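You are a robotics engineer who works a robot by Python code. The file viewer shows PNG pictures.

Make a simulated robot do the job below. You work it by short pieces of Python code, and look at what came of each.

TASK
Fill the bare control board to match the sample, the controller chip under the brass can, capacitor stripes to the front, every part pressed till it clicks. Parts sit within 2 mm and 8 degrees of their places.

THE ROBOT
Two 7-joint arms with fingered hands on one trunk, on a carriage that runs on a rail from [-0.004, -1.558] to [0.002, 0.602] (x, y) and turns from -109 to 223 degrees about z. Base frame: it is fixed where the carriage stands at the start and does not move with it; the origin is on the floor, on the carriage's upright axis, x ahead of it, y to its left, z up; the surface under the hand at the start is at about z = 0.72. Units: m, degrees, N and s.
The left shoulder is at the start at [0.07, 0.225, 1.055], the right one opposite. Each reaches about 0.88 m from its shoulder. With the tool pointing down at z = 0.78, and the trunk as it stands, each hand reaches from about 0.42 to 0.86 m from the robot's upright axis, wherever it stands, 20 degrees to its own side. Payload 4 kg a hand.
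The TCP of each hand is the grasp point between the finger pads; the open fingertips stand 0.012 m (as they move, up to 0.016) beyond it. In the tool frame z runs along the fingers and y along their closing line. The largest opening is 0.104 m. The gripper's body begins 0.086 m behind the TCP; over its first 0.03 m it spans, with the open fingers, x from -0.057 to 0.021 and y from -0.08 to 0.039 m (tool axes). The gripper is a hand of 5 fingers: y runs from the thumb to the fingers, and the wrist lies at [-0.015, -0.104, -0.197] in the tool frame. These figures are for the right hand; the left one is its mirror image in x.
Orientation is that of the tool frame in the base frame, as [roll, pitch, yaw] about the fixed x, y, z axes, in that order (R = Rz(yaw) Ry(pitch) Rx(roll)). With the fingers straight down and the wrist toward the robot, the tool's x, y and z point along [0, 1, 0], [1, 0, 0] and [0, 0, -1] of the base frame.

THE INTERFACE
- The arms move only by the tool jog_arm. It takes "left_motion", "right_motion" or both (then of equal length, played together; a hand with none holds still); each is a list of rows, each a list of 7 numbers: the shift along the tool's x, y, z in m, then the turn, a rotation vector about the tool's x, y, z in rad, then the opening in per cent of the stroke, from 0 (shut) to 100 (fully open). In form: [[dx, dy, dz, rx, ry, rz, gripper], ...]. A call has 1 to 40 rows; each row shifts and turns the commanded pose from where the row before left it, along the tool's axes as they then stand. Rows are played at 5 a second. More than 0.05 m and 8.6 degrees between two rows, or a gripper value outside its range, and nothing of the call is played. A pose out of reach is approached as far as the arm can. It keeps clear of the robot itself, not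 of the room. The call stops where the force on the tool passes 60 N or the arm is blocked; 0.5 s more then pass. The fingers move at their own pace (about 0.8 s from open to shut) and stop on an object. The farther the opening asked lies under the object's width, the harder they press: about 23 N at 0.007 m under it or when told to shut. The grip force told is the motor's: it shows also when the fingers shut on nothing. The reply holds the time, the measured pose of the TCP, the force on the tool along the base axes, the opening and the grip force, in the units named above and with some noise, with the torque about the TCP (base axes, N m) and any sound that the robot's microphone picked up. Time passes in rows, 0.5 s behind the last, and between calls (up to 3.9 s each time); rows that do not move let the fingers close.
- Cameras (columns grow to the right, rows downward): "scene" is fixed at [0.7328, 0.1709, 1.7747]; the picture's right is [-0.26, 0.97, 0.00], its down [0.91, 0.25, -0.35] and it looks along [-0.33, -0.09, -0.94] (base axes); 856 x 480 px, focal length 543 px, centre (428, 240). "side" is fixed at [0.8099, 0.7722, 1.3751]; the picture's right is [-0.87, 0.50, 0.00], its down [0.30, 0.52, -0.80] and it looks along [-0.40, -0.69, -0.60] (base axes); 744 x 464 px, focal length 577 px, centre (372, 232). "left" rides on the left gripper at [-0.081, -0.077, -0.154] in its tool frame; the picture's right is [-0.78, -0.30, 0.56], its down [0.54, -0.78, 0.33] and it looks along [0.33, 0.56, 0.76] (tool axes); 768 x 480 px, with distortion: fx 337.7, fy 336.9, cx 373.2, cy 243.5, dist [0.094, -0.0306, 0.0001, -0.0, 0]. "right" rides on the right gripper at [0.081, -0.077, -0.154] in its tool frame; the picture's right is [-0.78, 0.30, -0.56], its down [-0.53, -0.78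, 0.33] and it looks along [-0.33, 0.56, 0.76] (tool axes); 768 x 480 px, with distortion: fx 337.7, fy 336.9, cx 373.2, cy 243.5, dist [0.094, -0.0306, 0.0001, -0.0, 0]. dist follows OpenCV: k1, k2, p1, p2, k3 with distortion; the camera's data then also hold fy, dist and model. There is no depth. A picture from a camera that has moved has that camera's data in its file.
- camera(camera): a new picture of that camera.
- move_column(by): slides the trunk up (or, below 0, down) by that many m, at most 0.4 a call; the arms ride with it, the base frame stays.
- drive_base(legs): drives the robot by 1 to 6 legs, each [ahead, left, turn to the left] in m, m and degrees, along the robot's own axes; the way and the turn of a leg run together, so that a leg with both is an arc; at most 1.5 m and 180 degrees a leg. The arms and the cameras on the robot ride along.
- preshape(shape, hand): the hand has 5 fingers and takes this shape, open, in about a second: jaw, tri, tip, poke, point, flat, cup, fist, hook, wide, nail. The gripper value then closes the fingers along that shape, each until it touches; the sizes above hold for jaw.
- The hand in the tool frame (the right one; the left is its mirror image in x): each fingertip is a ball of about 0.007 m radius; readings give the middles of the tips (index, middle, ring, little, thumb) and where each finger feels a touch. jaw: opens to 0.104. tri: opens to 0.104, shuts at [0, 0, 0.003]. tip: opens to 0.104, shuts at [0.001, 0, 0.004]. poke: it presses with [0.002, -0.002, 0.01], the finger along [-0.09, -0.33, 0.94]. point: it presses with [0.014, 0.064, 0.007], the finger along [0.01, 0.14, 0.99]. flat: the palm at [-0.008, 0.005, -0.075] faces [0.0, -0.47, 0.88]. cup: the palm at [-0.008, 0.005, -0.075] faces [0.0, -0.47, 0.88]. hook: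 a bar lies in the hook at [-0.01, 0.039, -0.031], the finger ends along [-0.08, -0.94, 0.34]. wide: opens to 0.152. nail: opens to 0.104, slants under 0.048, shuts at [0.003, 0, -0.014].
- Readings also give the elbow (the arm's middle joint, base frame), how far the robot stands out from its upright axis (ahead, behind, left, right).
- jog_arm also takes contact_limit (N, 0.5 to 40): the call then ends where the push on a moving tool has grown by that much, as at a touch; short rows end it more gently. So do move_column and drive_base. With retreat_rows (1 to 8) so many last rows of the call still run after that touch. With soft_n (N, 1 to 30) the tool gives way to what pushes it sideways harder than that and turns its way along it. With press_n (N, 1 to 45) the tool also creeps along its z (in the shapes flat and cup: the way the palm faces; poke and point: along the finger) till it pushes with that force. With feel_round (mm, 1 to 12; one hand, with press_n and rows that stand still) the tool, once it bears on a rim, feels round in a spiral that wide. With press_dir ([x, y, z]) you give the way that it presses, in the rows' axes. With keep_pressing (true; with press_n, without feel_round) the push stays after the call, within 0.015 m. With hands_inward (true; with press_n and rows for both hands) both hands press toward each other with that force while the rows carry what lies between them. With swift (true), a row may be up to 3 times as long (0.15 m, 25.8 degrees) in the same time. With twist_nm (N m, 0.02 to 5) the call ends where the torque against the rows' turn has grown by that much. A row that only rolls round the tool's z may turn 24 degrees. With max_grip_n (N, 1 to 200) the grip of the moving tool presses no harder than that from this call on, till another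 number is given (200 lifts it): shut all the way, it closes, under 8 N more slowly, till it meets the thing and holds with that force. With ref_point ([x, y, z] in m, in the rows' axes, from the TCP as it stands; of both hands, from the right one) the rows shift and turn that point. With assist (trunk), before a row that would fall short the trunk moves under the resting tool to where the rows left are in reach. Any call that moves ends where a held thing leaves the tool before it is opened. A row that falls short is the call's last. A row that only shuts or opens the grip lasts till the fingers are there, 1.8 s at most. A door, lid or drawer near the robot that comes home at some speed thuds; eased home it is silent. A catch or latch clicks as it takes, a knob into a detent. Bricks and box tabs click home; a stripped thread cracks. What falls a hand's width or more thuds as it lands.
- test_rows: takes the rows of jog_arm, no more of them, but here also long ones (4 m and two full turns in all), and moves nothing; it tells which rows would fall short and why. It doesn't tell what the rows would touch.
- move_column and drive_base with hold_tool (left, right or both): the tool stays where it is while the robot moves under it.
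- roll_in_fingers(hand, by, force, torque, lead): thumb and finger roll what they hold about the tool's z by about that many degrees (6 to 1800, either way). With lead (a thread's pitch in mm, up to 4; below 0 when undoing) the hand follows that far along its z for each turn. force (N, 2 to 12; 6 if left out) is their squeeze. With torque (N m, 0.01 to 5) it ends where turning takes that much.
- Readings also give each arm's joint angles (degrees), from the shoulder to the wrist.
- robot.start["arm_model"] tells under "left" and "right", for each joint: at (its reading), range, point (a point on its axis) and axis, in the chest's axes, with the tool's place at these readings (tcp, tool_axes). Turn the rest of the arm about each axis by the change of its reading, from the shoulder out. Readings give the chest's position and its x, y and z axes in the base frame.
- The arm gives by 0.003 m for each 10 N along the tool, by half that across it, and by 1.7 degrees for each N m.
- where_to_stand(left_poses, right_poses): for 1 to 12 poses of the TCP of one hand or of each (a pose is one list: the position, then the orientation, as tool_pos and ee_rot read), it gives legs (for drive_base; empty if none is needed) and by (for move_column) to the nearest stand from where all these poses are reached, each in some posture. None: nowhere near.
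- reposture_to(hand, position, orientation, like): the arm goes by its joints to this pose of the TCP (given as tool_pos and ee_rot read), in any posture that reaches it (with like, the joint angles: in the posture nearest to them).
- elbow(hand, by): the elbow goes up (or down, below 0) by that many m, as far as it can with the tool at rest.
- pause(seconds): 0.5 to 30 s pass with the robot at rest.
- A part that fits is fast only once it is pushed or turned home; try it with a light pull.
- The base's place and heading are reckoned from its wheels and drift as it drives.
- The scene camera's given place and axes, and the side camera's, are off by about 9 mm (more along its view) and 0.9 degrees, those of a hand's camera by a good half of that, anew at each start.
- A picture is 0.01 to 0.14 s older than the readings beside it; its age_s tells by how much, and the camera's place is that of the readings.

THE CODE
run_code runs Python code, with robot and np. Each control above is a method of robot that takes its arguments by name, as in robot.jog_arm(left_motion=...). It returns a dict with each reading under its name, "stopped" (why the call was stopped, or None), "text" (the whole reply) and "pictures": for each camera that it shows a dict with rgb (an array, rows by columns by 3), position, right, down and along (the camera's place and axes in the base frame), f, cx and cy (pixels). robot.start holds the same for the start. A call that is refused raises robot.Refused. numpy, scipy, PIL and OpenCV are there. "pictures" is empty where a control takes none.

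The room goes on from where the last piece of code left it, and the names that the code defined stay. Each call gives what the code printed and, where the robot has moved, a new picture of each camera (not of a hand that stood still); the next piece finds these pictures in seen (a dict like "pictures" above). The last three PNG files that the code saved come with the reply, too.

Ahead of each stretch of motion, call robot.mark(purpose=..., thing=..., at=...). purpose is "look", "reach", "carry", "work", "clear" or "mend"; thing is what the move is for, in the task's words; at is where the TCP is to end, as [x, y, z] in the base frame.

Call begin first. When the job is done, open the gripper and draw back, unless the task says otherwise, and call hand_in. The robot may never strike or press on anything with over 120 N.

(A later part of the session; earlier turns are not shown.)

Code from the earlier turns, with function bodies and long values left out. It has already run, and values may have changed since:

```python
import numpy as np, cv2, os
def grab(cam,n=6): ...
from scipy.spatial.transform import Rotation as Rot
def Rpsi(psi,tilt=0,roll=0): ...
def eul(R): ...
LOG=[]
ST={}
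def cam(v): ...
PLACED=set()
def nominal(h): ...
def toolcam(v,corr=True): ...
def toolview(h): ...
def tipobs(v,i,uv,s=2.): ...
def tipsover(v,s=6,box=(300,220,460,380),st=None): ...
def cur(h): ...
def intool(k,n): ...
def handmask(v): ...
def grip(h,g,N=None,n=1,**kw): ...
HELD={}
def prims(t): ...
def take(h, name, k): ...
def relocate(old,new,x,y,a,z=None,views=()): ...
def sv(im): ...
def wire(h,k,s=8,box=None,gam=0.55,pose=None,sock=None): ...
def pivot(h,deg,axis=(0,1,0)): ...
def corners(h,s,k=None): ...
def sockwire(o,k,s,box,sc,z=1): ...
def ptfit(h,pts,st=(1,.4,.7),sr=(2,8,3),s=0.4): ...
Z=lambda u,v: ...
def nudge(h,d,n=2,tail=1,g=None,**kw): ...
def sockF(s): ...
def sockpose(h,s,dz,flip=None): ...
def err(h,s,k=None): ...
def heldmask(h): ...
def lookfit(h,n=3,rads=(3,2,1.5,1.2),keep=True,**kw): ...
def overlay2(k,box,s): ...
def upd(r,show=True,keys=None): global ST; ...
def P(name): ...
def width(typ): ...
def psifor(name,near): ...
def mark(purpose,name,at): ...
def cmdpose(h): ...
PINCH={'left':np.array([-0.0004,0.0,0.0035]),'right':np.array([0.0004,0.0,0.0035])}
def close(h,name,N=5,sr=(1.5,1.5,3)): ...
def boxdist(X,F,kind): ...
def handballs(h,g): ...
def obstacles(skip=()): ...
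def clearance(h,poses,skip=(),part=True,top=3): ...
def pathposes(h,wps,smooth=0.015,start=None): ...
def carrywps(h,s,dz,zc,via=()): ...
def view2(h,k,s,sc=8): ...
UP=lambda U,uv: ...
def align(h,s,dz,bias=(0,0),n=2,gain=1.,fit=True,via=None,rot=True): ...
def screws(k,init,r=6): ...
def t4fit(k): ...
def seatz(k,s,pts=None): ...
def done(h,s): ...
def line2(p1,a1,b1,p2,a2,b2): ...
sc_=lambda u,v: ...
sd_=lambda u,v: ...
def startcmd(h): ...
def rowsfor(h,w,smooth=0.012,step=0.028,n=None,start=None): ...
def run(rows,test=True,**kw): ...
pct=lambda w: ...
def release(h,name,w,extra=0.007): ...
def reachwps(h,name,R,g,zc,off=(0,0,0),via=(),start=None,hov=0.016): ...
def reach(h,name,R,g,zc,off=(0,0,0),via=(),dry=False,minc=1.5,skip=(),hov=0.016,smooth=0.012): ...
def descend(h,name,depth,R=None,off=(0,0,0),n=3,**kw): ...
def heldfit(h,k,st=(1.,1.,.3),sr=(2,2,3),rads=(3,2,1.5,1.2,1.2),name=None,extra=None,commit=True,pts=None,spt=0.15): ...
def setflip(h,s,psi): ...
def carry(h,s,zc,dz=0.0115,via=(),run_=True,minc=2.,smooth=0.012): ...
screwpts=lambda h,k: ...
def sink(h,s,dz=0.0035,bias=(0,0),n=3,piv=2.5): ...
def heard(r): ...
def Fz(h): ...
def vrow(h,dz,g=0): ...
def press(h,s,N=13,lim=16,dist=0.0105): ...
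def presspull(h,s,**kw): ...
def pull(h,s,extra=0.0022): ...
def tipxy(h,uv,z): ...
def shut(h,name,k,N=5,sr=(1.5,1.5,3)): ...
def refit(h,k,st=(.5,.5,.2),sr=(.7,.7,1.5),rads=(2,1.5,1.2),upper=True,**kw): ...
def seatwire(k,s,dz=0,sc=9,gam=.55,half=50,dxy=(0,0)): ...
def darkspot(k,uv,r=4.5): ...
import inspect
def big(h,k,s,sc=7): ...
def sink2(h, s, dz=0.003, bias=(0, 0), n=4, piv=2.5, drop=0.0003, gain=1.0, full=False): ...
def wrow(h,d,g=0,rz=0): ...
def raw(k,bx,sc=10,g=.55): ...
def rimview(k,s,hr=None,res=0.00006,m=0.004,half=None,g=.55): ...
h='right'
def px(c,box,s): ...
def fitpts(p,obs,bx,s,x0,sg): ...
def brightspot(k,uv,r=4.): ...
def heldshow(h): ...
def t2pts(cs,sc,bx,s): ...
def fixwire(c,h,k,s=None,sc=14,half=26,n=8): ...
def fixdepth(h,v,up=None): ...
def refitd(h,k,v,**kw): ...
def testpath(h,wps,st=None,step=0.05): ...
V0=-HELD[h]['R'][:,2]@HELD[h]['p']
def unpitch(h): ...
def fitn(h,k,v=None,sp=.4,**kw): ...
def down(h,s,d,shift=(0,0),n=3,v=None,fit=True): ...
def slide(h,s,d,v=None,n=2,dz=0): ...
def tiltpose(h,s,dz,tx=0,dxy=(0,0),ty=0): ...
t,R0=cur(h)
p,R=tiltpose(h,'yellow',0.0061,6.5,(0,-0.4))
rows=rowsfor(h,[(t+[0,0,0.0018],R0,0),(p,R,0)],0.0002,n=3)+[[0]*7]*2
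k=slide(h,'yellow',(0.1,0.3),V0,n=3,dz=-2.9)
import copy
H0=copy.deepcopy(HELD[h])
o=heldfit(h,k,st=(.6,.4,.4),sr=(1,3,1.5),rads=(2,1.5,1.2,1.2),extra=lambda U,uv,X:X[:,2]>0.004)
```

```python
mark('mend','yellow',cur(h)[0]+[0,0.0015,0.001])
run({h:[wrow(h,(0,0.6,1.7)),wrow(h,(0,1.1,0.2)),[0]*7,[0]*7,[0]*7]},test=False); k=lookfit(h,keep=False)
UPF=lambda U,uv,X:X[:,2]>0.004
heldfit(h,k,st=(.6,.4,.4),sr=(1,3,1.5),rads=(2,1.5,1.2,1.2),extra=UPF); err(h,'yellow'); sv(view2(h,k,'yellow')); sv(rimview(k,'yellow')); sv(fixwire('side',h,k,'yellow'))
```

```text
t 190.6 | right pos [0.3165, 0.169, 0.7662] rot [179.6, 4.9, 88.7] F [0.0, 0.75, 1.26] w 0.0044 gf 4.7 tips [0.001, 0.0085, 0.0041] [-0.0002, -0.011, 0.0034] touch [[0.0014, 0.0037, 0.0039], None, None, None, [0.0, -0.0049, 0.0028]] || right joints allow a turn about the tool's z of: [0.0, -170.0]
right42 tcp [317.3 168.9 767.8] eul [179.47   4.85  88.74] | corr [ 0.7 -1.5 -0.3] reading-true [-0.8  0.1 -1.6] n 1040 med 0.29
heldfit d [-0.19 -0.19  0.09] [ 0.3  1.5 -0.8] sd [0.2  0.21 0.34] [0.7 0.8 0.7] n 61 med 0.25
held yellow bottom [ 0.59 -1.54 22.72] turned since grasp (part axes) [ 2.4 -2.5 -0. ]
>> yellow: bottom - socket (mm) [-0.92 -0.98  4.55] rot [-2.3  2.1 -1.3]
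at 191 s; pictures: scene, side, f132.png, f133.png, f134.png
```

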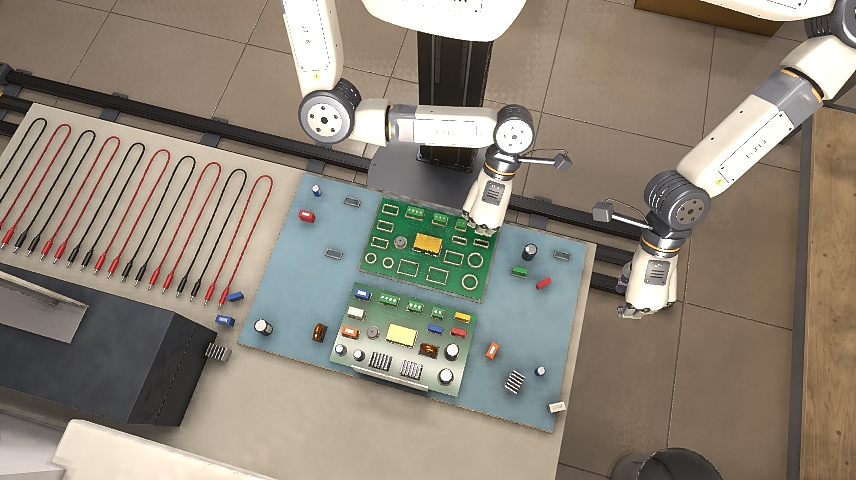

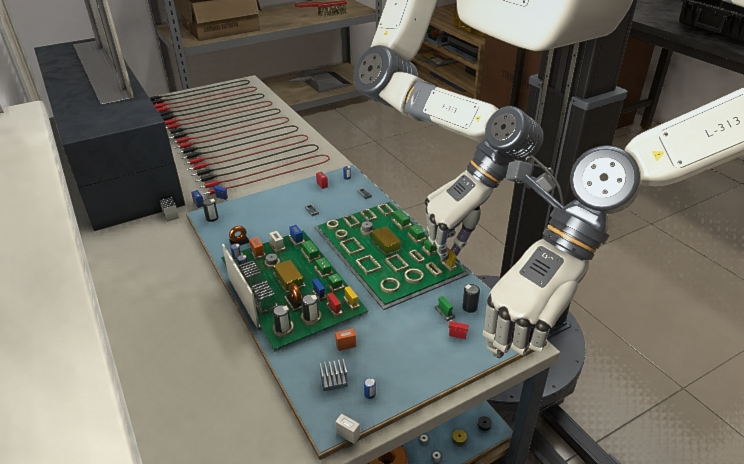

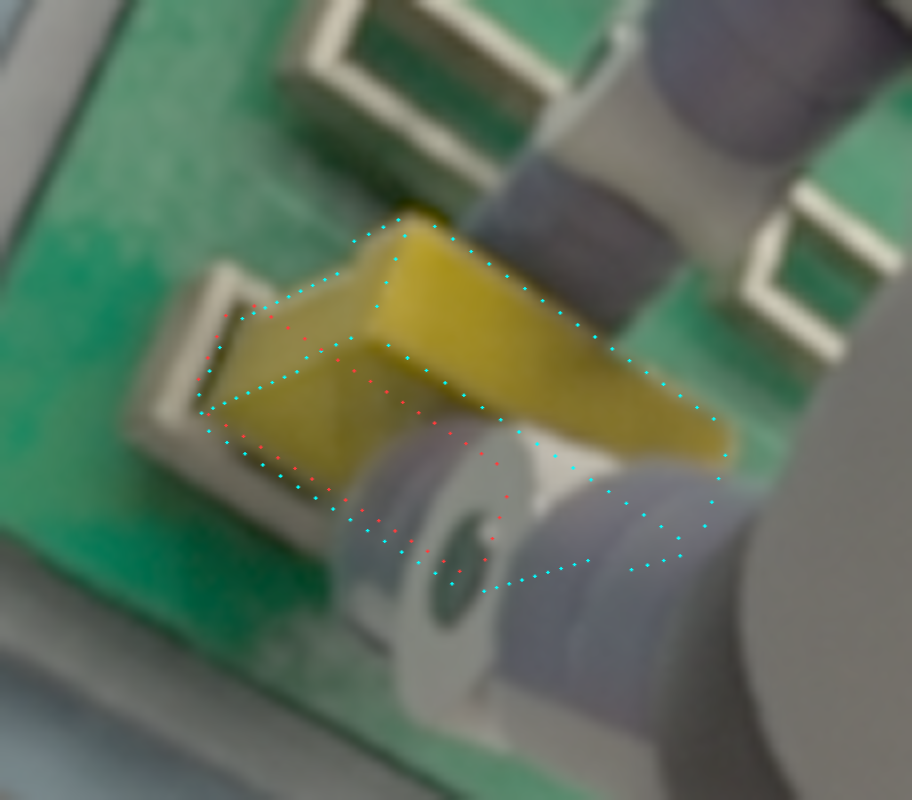

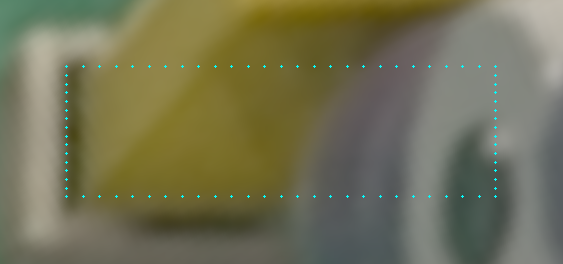

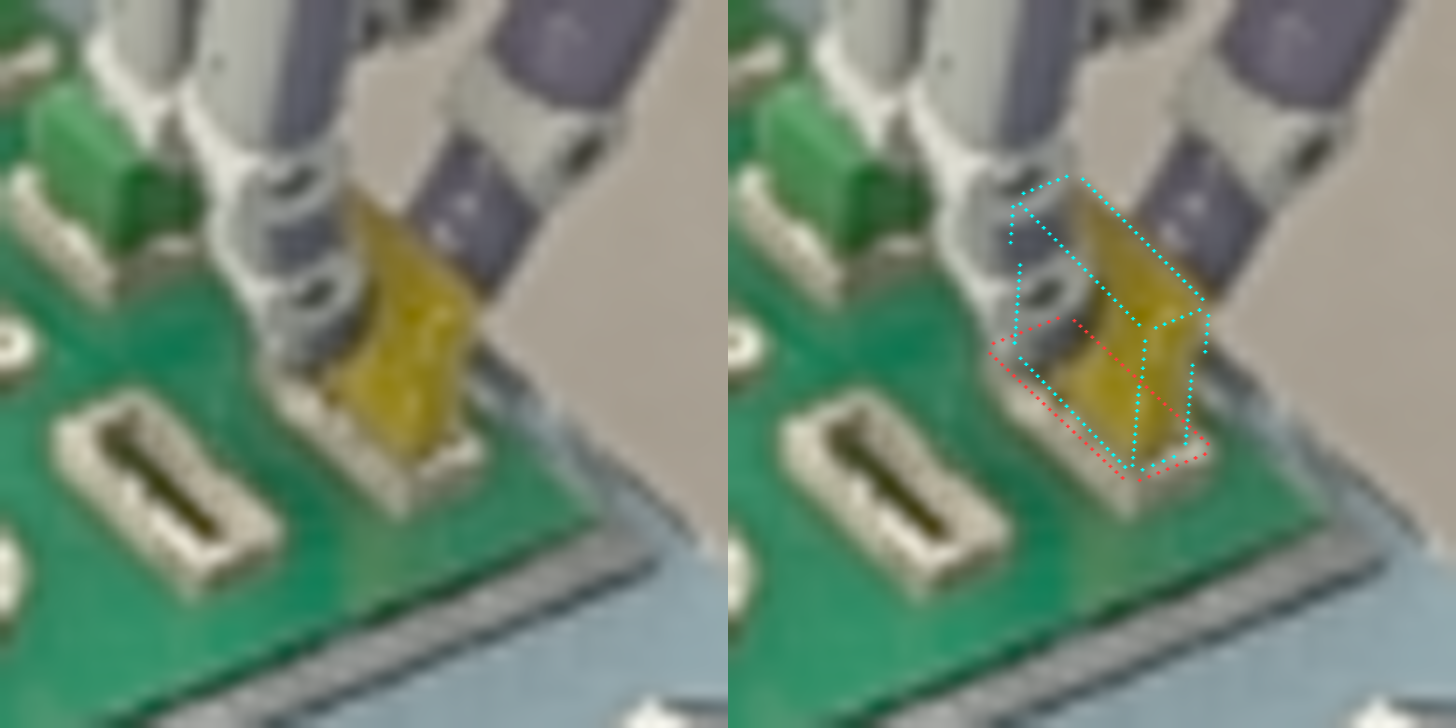

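```python
run({h:[wrow(h,(0.5,0.3,0.7)),wrow(h,(0,0.7,0.0)),[0]*7,[0]*7,[0]*7]},test=False); k=lookfit(h,keep=False)
heldfit(h,k,st=(.6,.4,.4),sr=(1,3,1.5),rads=(2,1.5,1.2,1.2),extra=UPF); err(h,'yellow'); sv(view2(h,k,'yellow')); sv(rimview(k,'yellow')); sv(fixwire('side',h,k,'yellow'))
```

```text
t 191.7 | right pos [0.3175, 0.1694, 0.7683] rot [179.6, 4.9, 88.7] F [0.0, 0.22, 0.46] w 0.0044 gf 5.2 tips [0.001, 0.0085, 0.0041] [-0.0002, -0.011, 0.0034] touch [[0.001, 0.0041, 0.0045], None, None, None, [-0.0001, -0.0052, 0.0036]] || right joints allow a turn about the tool's z of: [0.0, -170.0]
right43 tcp [318.1 169.2 767.9] eul [179.49   4.89  88.76] | corr [ 1.5 -0.3  0.3] reading-true [-0.6  0.2  0.4] n 1064 med 0.29
heldfit d [-0.2  -0.15  0.06] [ 0.6  0.4 -0.2] sd [0.21 0.2  0.34] [0.8 0.9 0.7] n 62 med 0.29
held yellow bottom [ 0.51 -1.89 22.76] turned since grasp (part axes) [ 3.  -2.9  0.2]
>> yellow: bottom - socket (mm) [-0.47 -0.76  4.62] rot [-2.   2.7 -1.1]
at 192 s; pictures: scene, side, f135.png, f136.png, f137.png
```

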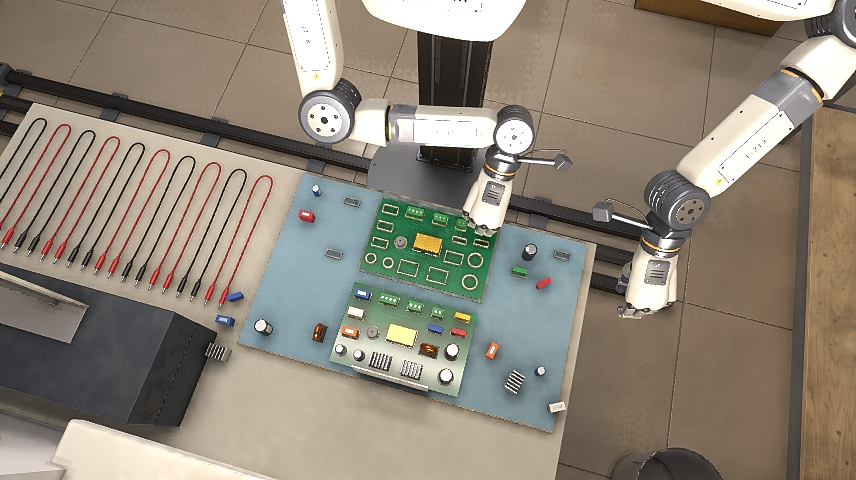

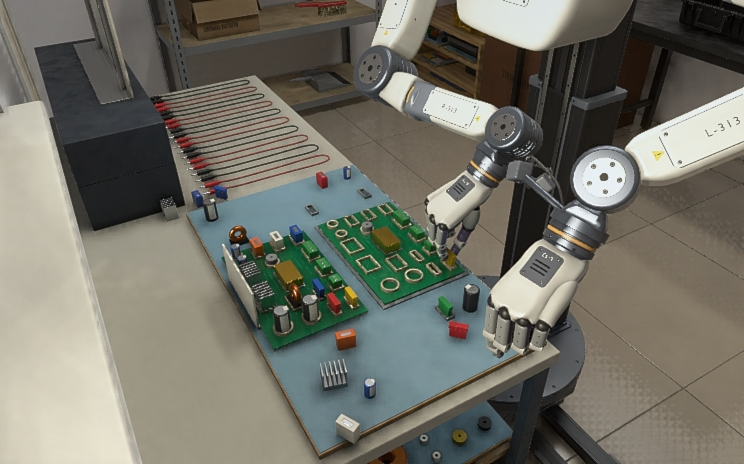

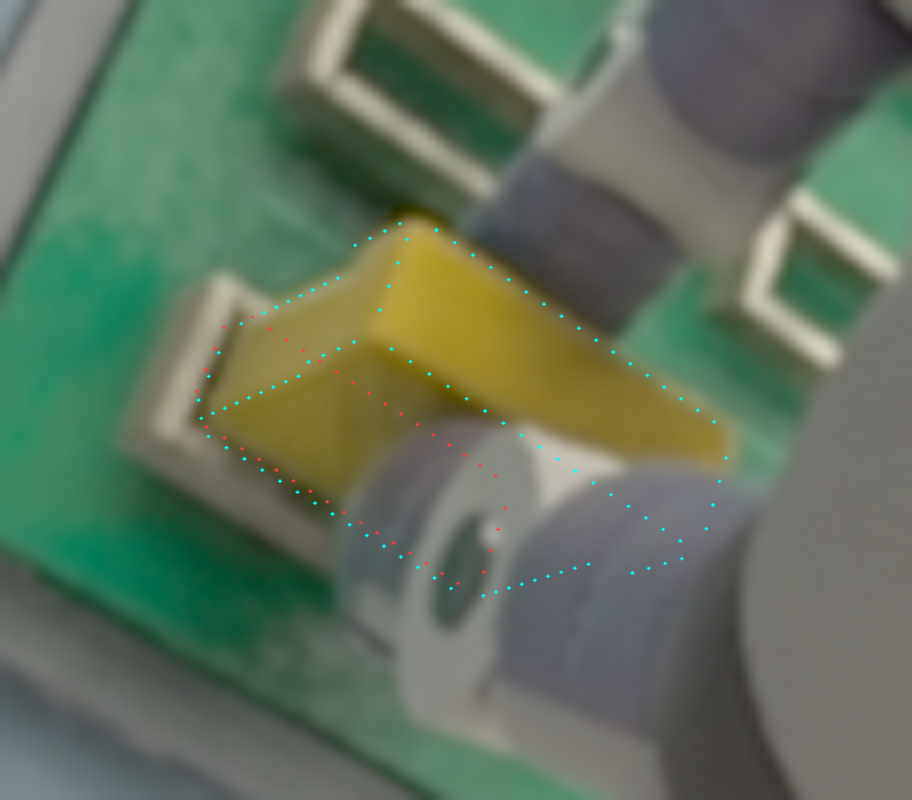

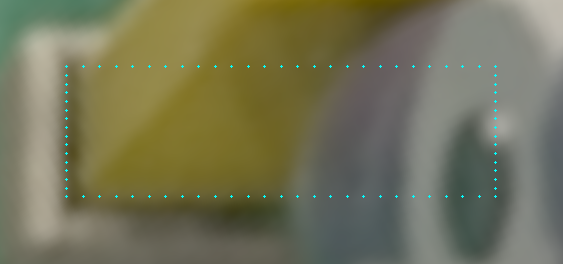

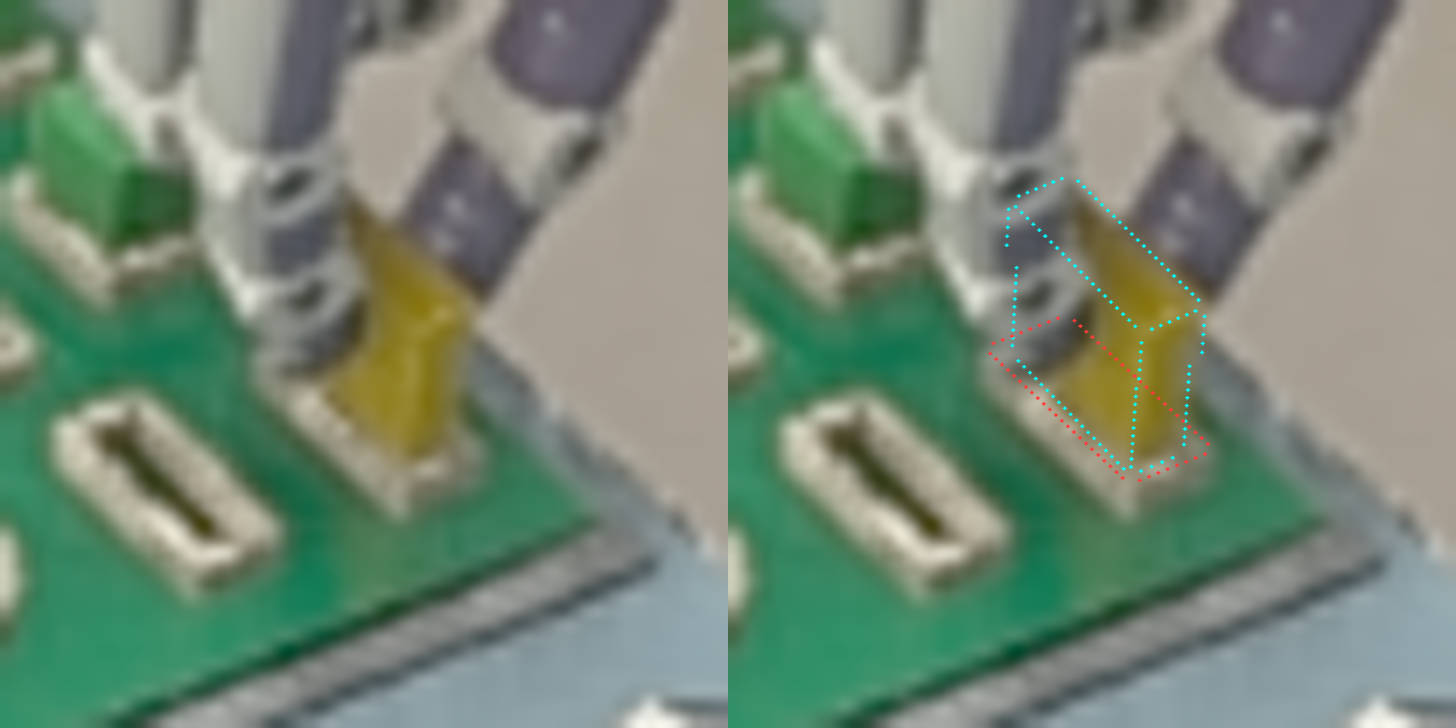

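```python
run({h:[wrow(h,(0.1,0.4,0.5)),wrow(h,(0,0.7,0.0)),[0]*7,[0]*7]},test=False); k=lookfit(h,keep=False)
heldfit(h,k,st=(.6,.4,.4),sr=(1,3,1.5),rads=(2,1.5,1.2,1.2),extra=UPF); err(h,'yellow'); sv(view2(h,k,'yellow')); sv(np.vstack([rimview(q,'yellow') for q in ('right37','right43',k)])); sv(fixwire('side',h,k,'yellow'))
```

```text
t 192.6 | right pos [0.3182, 0.1705, 0.7676] rot [179.6, 4.9, 88.7] F [-0.37, 0.54, 0.0] w 0.0044 gf 5.0 tips [0.001, 0.0085, 0.0041] [-0.0002, -0.011, 0.0034] touch [[0.0007, 0.0034, 0.0036], None, None, None, [0.0002, -0.0049, 0.0029]] || right joints allow a turn about the tool's z of: [0.0, -170.0]
right44 tcp [318.2 170.3 768.5] eul [179.48   4.84  88.78] | corr [ 0.1 -0.2  0.2] reading-true [ 0.   0.2 -0.9] n 1068 med 0.3
heldfit d [-0.09 -0.   -0.03] [ 0.3  0.8 -0.8] sd [0.21 0.2  0.34] [0.7 1.  0.7] n 60 med 0.27
held yellow bottom [ 0.65 -1.98 22.71] turned since grasp (part axes) [ 3.2 -3.6  1. ]
>> yellow: bottom - socket (mm) [-0.51  0.52  5.24] rot [-1.2  3.  -0.3]
at 193 s; pictures: scene, side, f138.png, f139.png, f140.png
```

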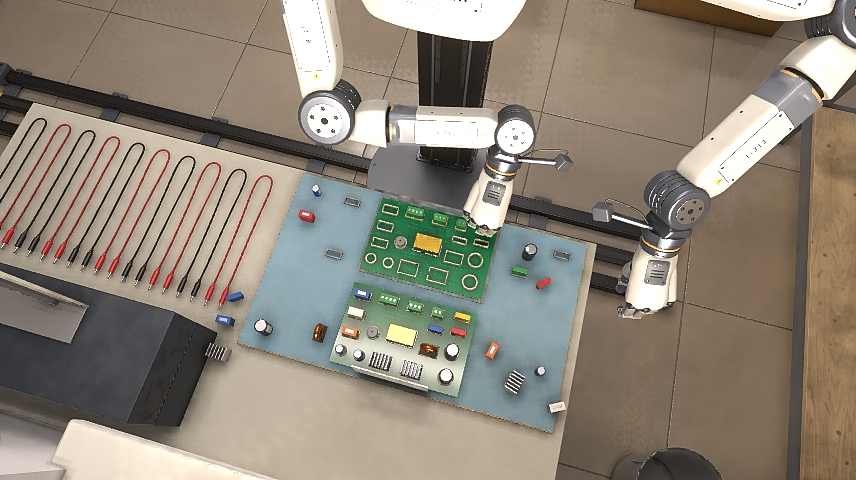

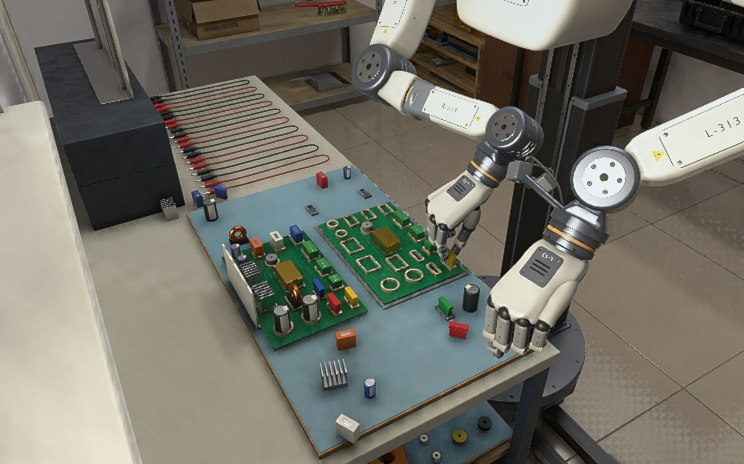

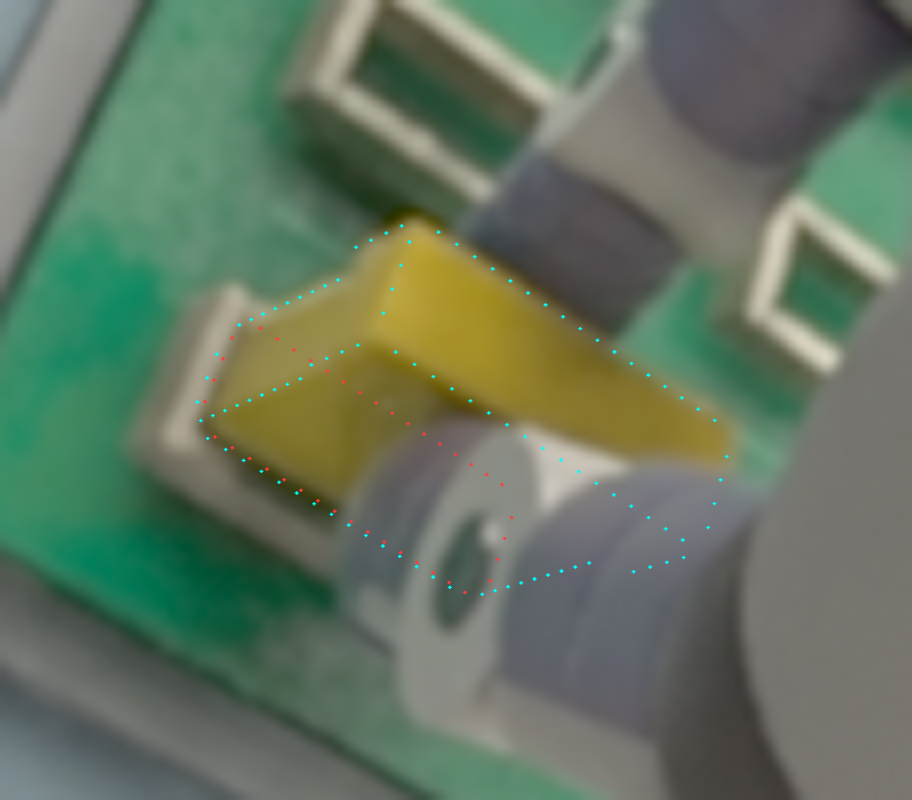

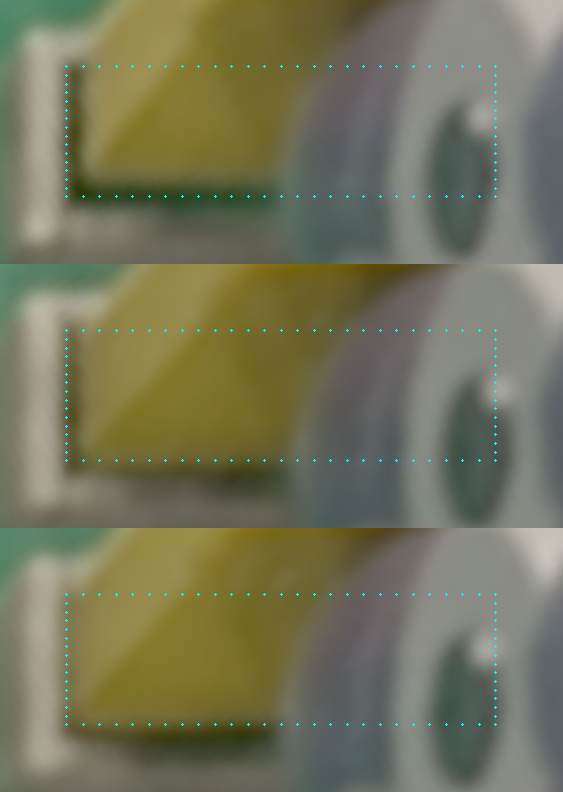

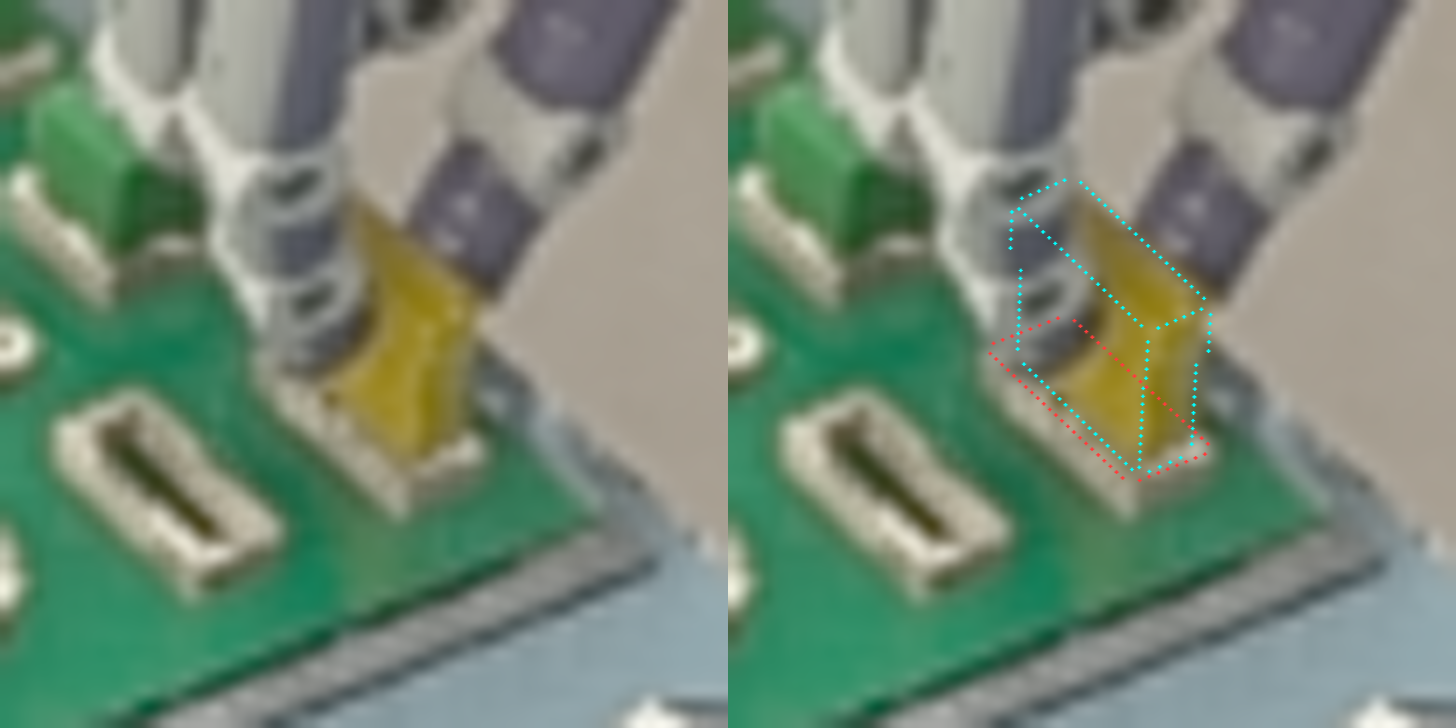

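```python
mark('work','yellow',cur(h)[0]-[0,0,0.003])
run({h:[wrow(h,(0,-0.1,-1.2))]*3+[[0]*7]*2},test=False); k=lookfit(h,keep=False)
heldfit(h,k,st=(.6,.4,.4),sr=(1,3,1.5),rads=(2,1.5,1.2,1.2),extra=UPF); err(h,'yellow'); sv(view2(h,k,'yellow')); sv(fixwire('side',h,k,'yellow'))
```

```text
t 193.7 | right pos [0.3177, 0.1689, 0.765] rot [179.6, 4.9, 88.6] F [-0.68, -0.33, 0.35] w 0.0044 gf 5.1 tips [0.001, 0.0085, 0.0041] [-0.0002, -0.011, 0.0034] touch [[0.0011, 0.0035, 0.004], None, None, None, [-0.0004, -0.0042, 0.0025]] || right joints allow a turn about the tool's z of: [0.0, -170.0]
right45 tcp [318.6 170.4 765.1] eul [179.51   4.88  88.72] | corr [-0.3 -0.3 -0.5] reading-true [-0.9 -1.5 -0.1] n 1023 med 0.27
heldfit d [-0.01  0.06 -0.04] [ 0.7 -0.6 -0.5] sd [0.21 0.21 0.34] [0.7 0.9 0.6] n 62 med 0.33
held yellow bottom [ 0.4  -2.18 22.65] turned since grasp (part axes) [ 4.  -3.   1.5]
>> yellow: bottom - socket (mm) [-0.3   0.39  1.94] rot [-1.8  3.8  0. ]
at 194 s; pictures: scene, right, side, f141.png, f142.png
```

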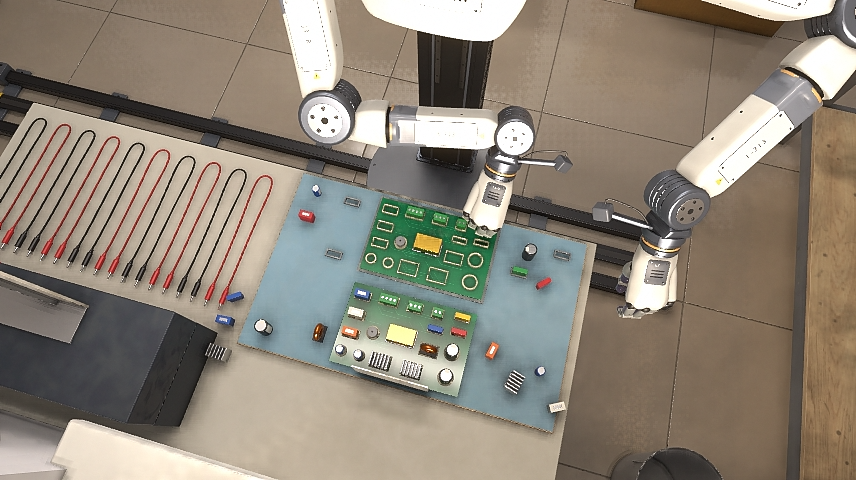

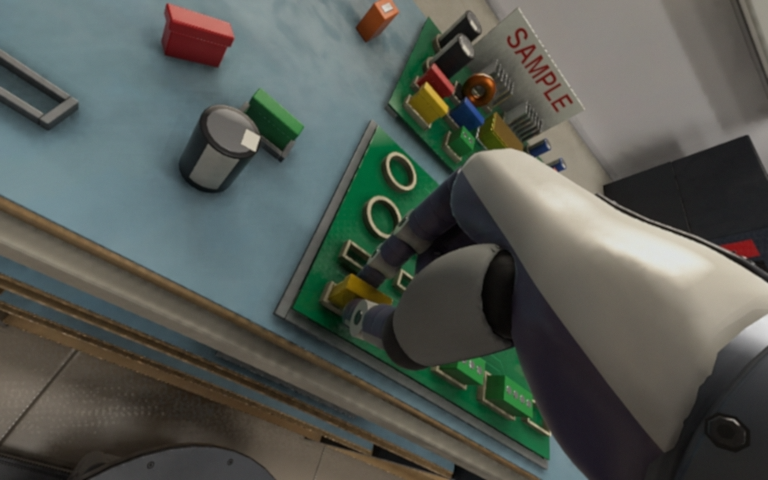

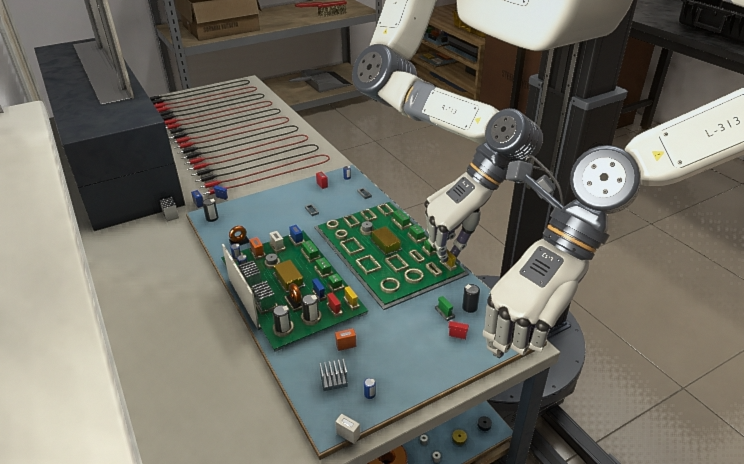

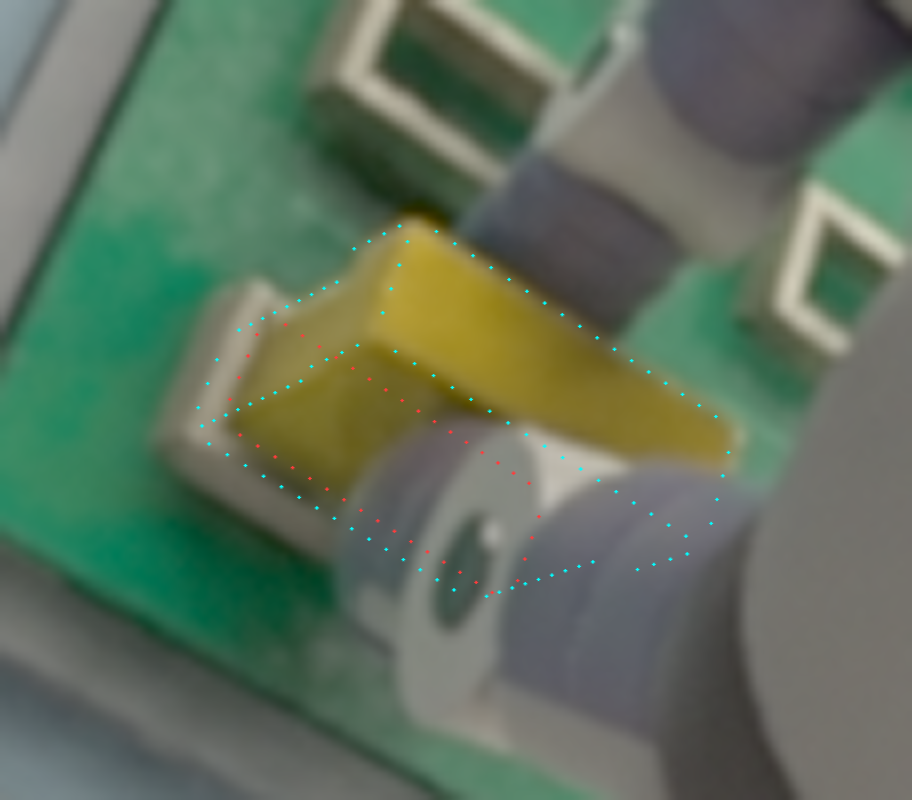

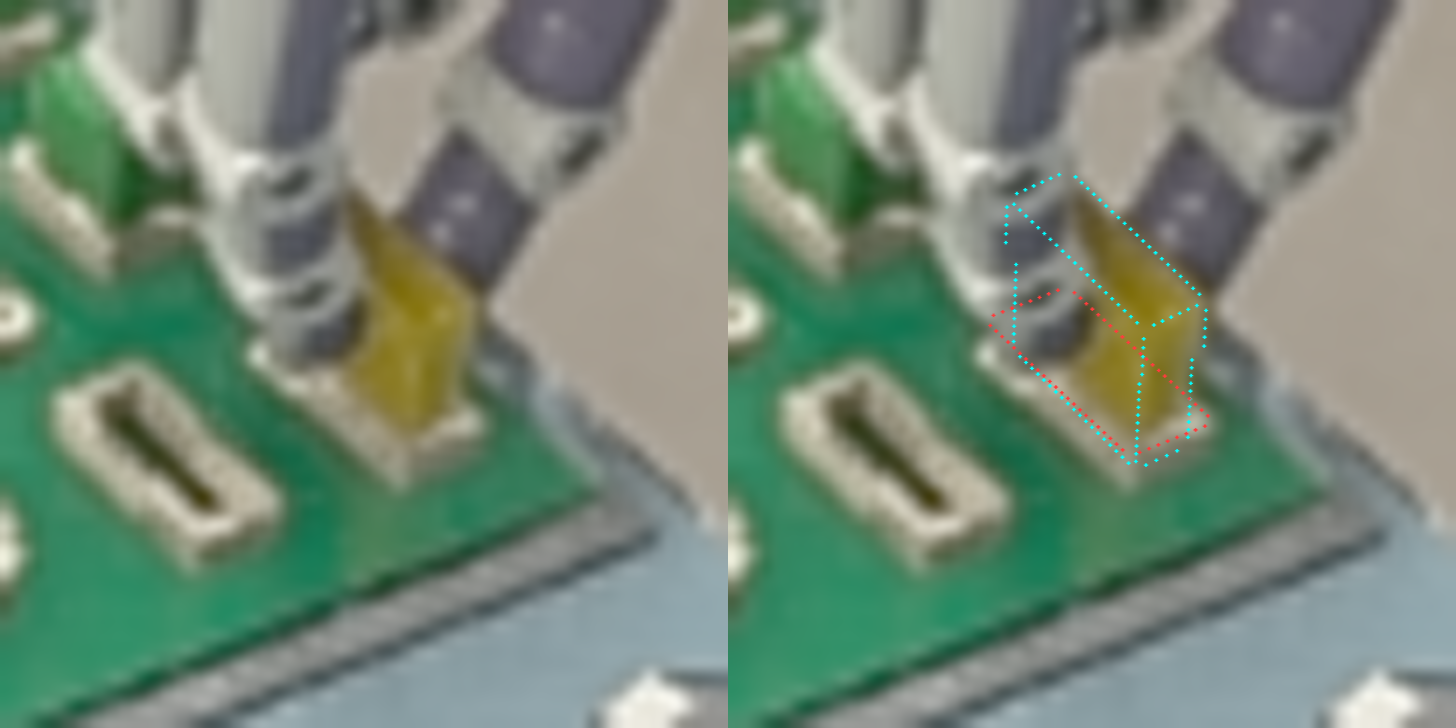

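```python
def press(h,s,N=13,lim=16,dist=0.0105,shift=(0,0)):
    mark('work',HELD[h]['name'],cur(h)[0]-[0,0,0.003]); n=int(round((dist-0.001)/0.0015))
    r=run({h:[wrow(h,(shift[0]/2,shift[1]/2,-0.5))]*2+[vrow(h,-(dist-0.001)/n)]*n},test=False,contact_limit=lim,max_grip_n=N); return r
def pull(h,s,extra=0.0018):
    c,_=cmdpose(h); up=ST[h+'_tool_pos'][2]-c[2]+extra; n=max(1,int(round(up/0.003)))
    return run({h:[vrow(h,up/n)]*n+[[0]*7]*2},test=False)
k,ok=presspull('right','yellow',dist=0.009,shift=(-0.8,-0.7)); print(ok)
```

```text
t 195.3 | right pos [0.3178, 0.171, 0.7611] rot [179.4, 4.8, 88.6] F [-1.6, -1.4, 10.6] w 0.0019 gf 13.0 tips [0.001, 0.0071, 0.0048] [-0.0014, -0.0095, 0.0024] touch [[0.0011, 0.0045, 0.0033], None, None, None, [-0.0006, -0.0055, 0.0026]] || right joints allow a turn about the tool's z of: [0.0, -170.0] || heard: snap
t 196.2 | right pos [0.3165, 0.169, 0.7628] rot [179.5, 4.9, 88.7] F [-0.21, -0.58, -0.05] w 0.0017 gf 13.0 tips [0.001, 0.0071, 0.0048] [-0.0014, -0.0095, 0.0024] touch [[0.0006, 0.0041, 0.0042], None, None, None, [-0.0001, -0.0045, 0.0034]] || right joints allow a turn about the tool's z of: [0.0, -170.0]
right46 tcp [317.3 169.9 762.6] eul [179.47   4.89  88.72] | corr [ 1.1 -1.1  0.7] reading-true [-0.8 -0.9  0.2] n 1020 med 0.28
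True
at 196 s; pictures: scene, side, f143.png
```

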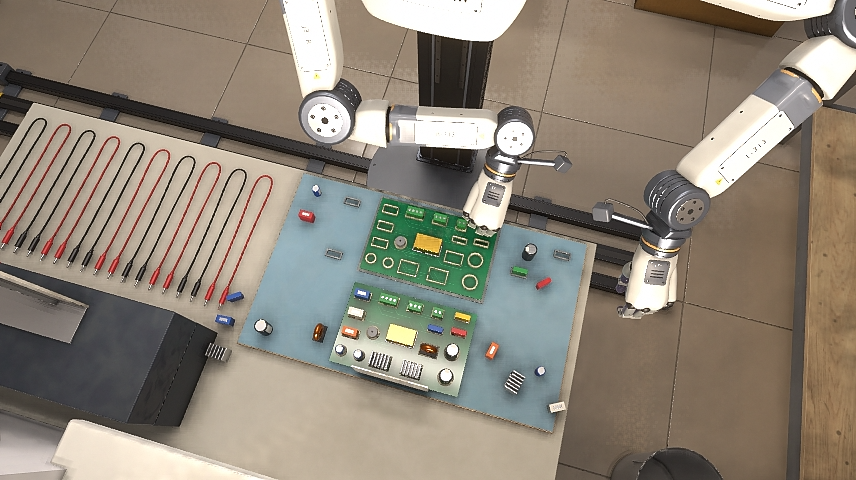

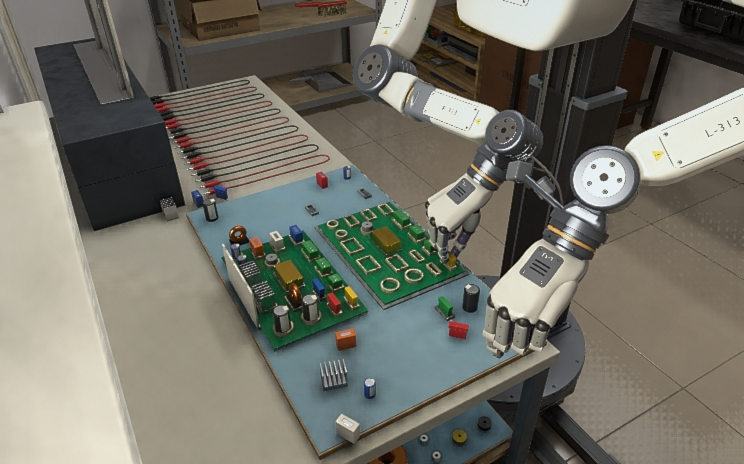

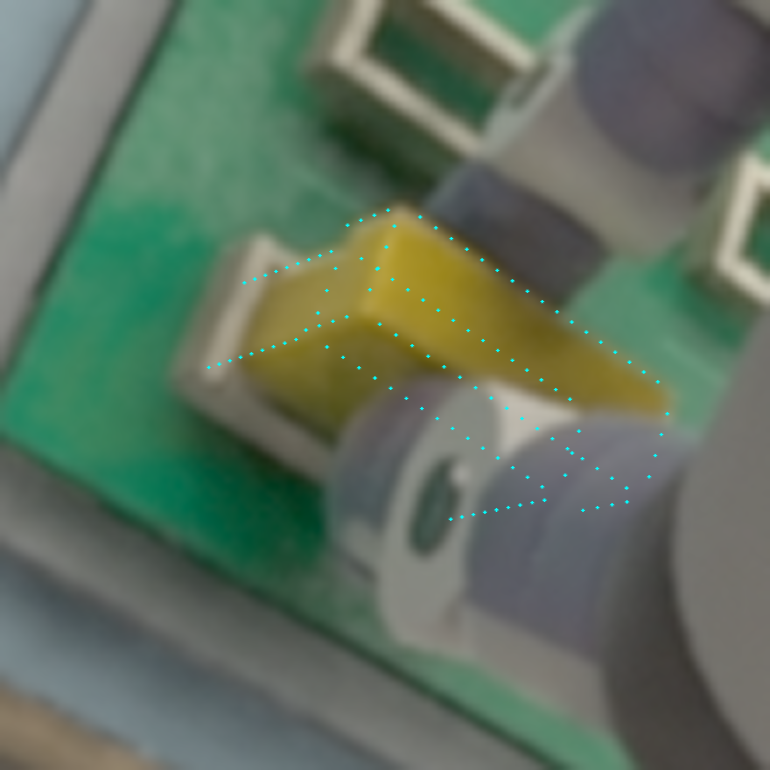

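```python
r=run({h:[vrow(h,0.0012),[0]*7,[0]*7]},test=False)
done('right','yellow'); release('right','yellow',0.009,0.006)
print(P('bluef')); Rb=Rpsi(psifor('bluef',35))
xy,zb,zt,a,typ=P('bluef')
for g in (0.016,0.02):
    p=np.r_[xy,zt-0.0055]-Rb@PINCH[h]; clearance(h,[(p+[0,0,dz],Rb,g) for dz in (0,0.003,0.006,0.01,0.015,0.02)],skip=['P_bluef'],top=5)
reach('right','bluef',Rb,pct(0.018),0.805,dry=True)
```

```text
t 197.4 | right pos [0.3167, 0.1686, 0.764] rot [179.5, 4.9, 88.7] F [-0.09, -1.28, -0.26] w 0.0025 gf 13.2 tips [0.002, 0.0082, 0.0051] [-0.0015, -0.0115, 0.003] touch [[0.0019, 0.0043, 0.0035], None, None, None, [-0.0019, -0.0051, 0.0031]] || right joints allow a turn about the tool's z of: [0.0, -170.0] || heard: pop
t 199.1 | right pos [0.3169, 0.1686, 0.7638] rot [179.5, 4.9, 88.7] F [-0.16, 0.06, 0.0] w 0.0168 gf 0.0 tips [-0.0004, 0.0145, 0.004] [-0.0001, -0.0166, 0.0028] touch None || right joints allow a turn about the tool's z of: [0.0, -170.0]
(array([ 0.58139774, -0.27398482]), np.float64(0.7203791457188782), np.float64(0.7451287601539128), np.float64(-54.676551827569185), 'fuse')
clearance right [(4.1, 'plug', (0, 6)), (15.1, 'P_bluer', (0, 2)), (18.5, 'mat', (0, 2)), (26.3, 'instr', (0, 20)), (37.1, 'P_lcapR', (0, 4))]
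clearance right [(3.2, 'plug', (0, 6)), (14.0, 'P_bluer', (0, 2)), (17.7, 'mat', (0, 2)), (26.3, 'instr', (0, 20)), (36.1, 'P_lcapR', (0, 4))]
clearance right [(1.1, 'B_yellow.top', (0, 6)), (2.7, 'B_yellow', (0, 6)), (9.4, 'P_bluef.top', (50, 0))]
NOT RUN
at 199 s; pictures: scene, right, side
```

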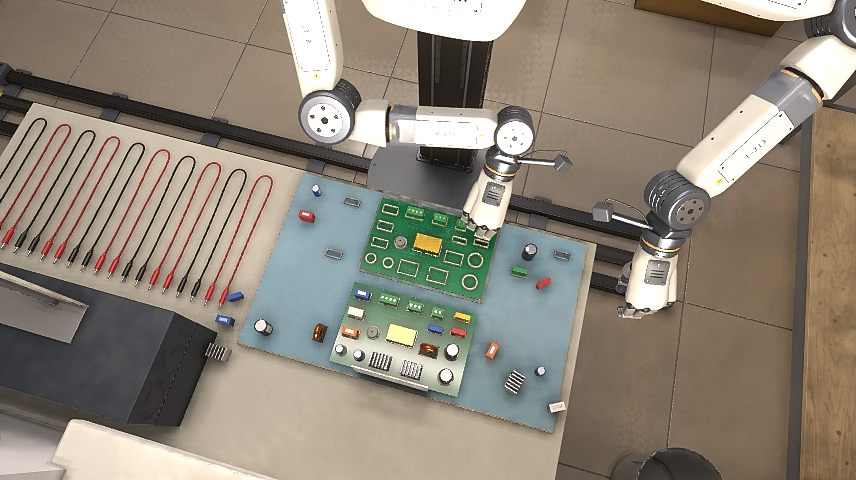

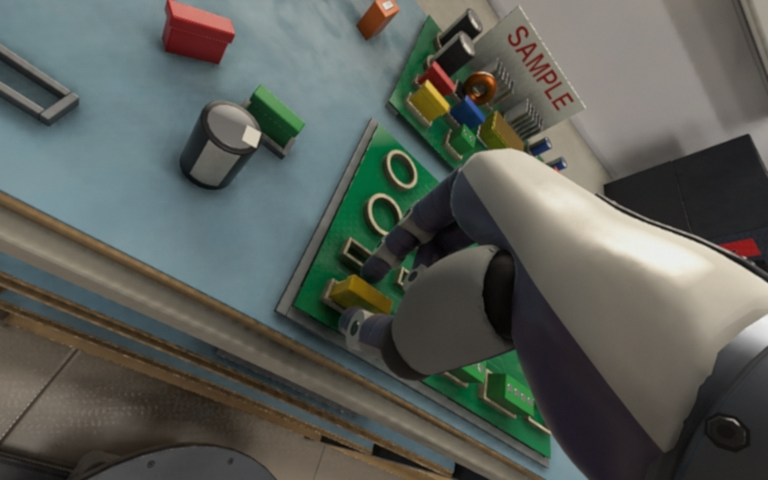

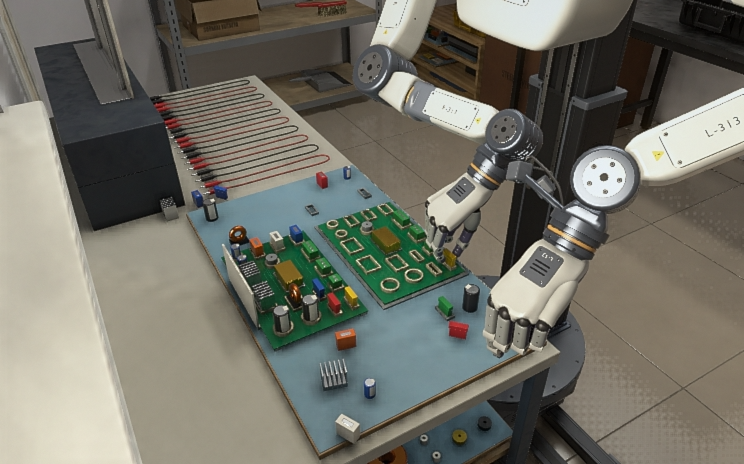

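```python
PLACED.discard('yellow')
for s_ in LOG:
    hh=heard(s_)
    if hh: print(s_['t'],hh)
r=robot.camera(camera='right'); print(r['text'][:300]); print([q for q in r.keys()][:12])
k=lookfit(h,keep=False); sv(np.hstack([seatwire(k,'yellow',0.0,sc=7,half=45),seatwire(k,'yellow',0.002,sc=7,half=45)]))
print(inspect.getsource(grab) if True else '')
```

```text
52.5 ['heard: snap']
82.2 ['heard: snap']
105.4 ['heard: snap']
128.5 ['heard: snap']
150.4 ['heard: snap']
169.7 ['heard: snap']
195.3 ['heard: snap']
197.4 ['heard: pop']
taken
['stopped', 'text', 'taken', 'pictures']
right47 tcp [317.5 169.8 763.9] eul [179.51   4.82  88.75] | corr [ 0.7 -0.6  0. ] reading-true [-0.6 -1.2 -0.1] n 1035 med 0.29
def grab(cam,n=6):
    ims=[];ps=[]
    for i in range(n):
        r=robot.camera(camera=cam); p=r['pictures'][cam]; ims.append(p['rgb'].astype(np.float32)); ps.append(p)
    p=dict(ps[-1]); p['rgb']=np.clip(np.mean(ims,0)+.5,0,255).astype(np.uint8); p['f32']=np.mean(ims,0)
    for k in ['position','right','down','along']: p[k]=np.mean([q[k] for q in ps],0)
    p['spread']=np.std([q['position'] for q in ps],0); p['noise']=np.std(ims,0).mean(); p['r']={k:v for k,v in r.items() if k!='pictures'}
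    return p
at 199 s; pictures: f144.png
```

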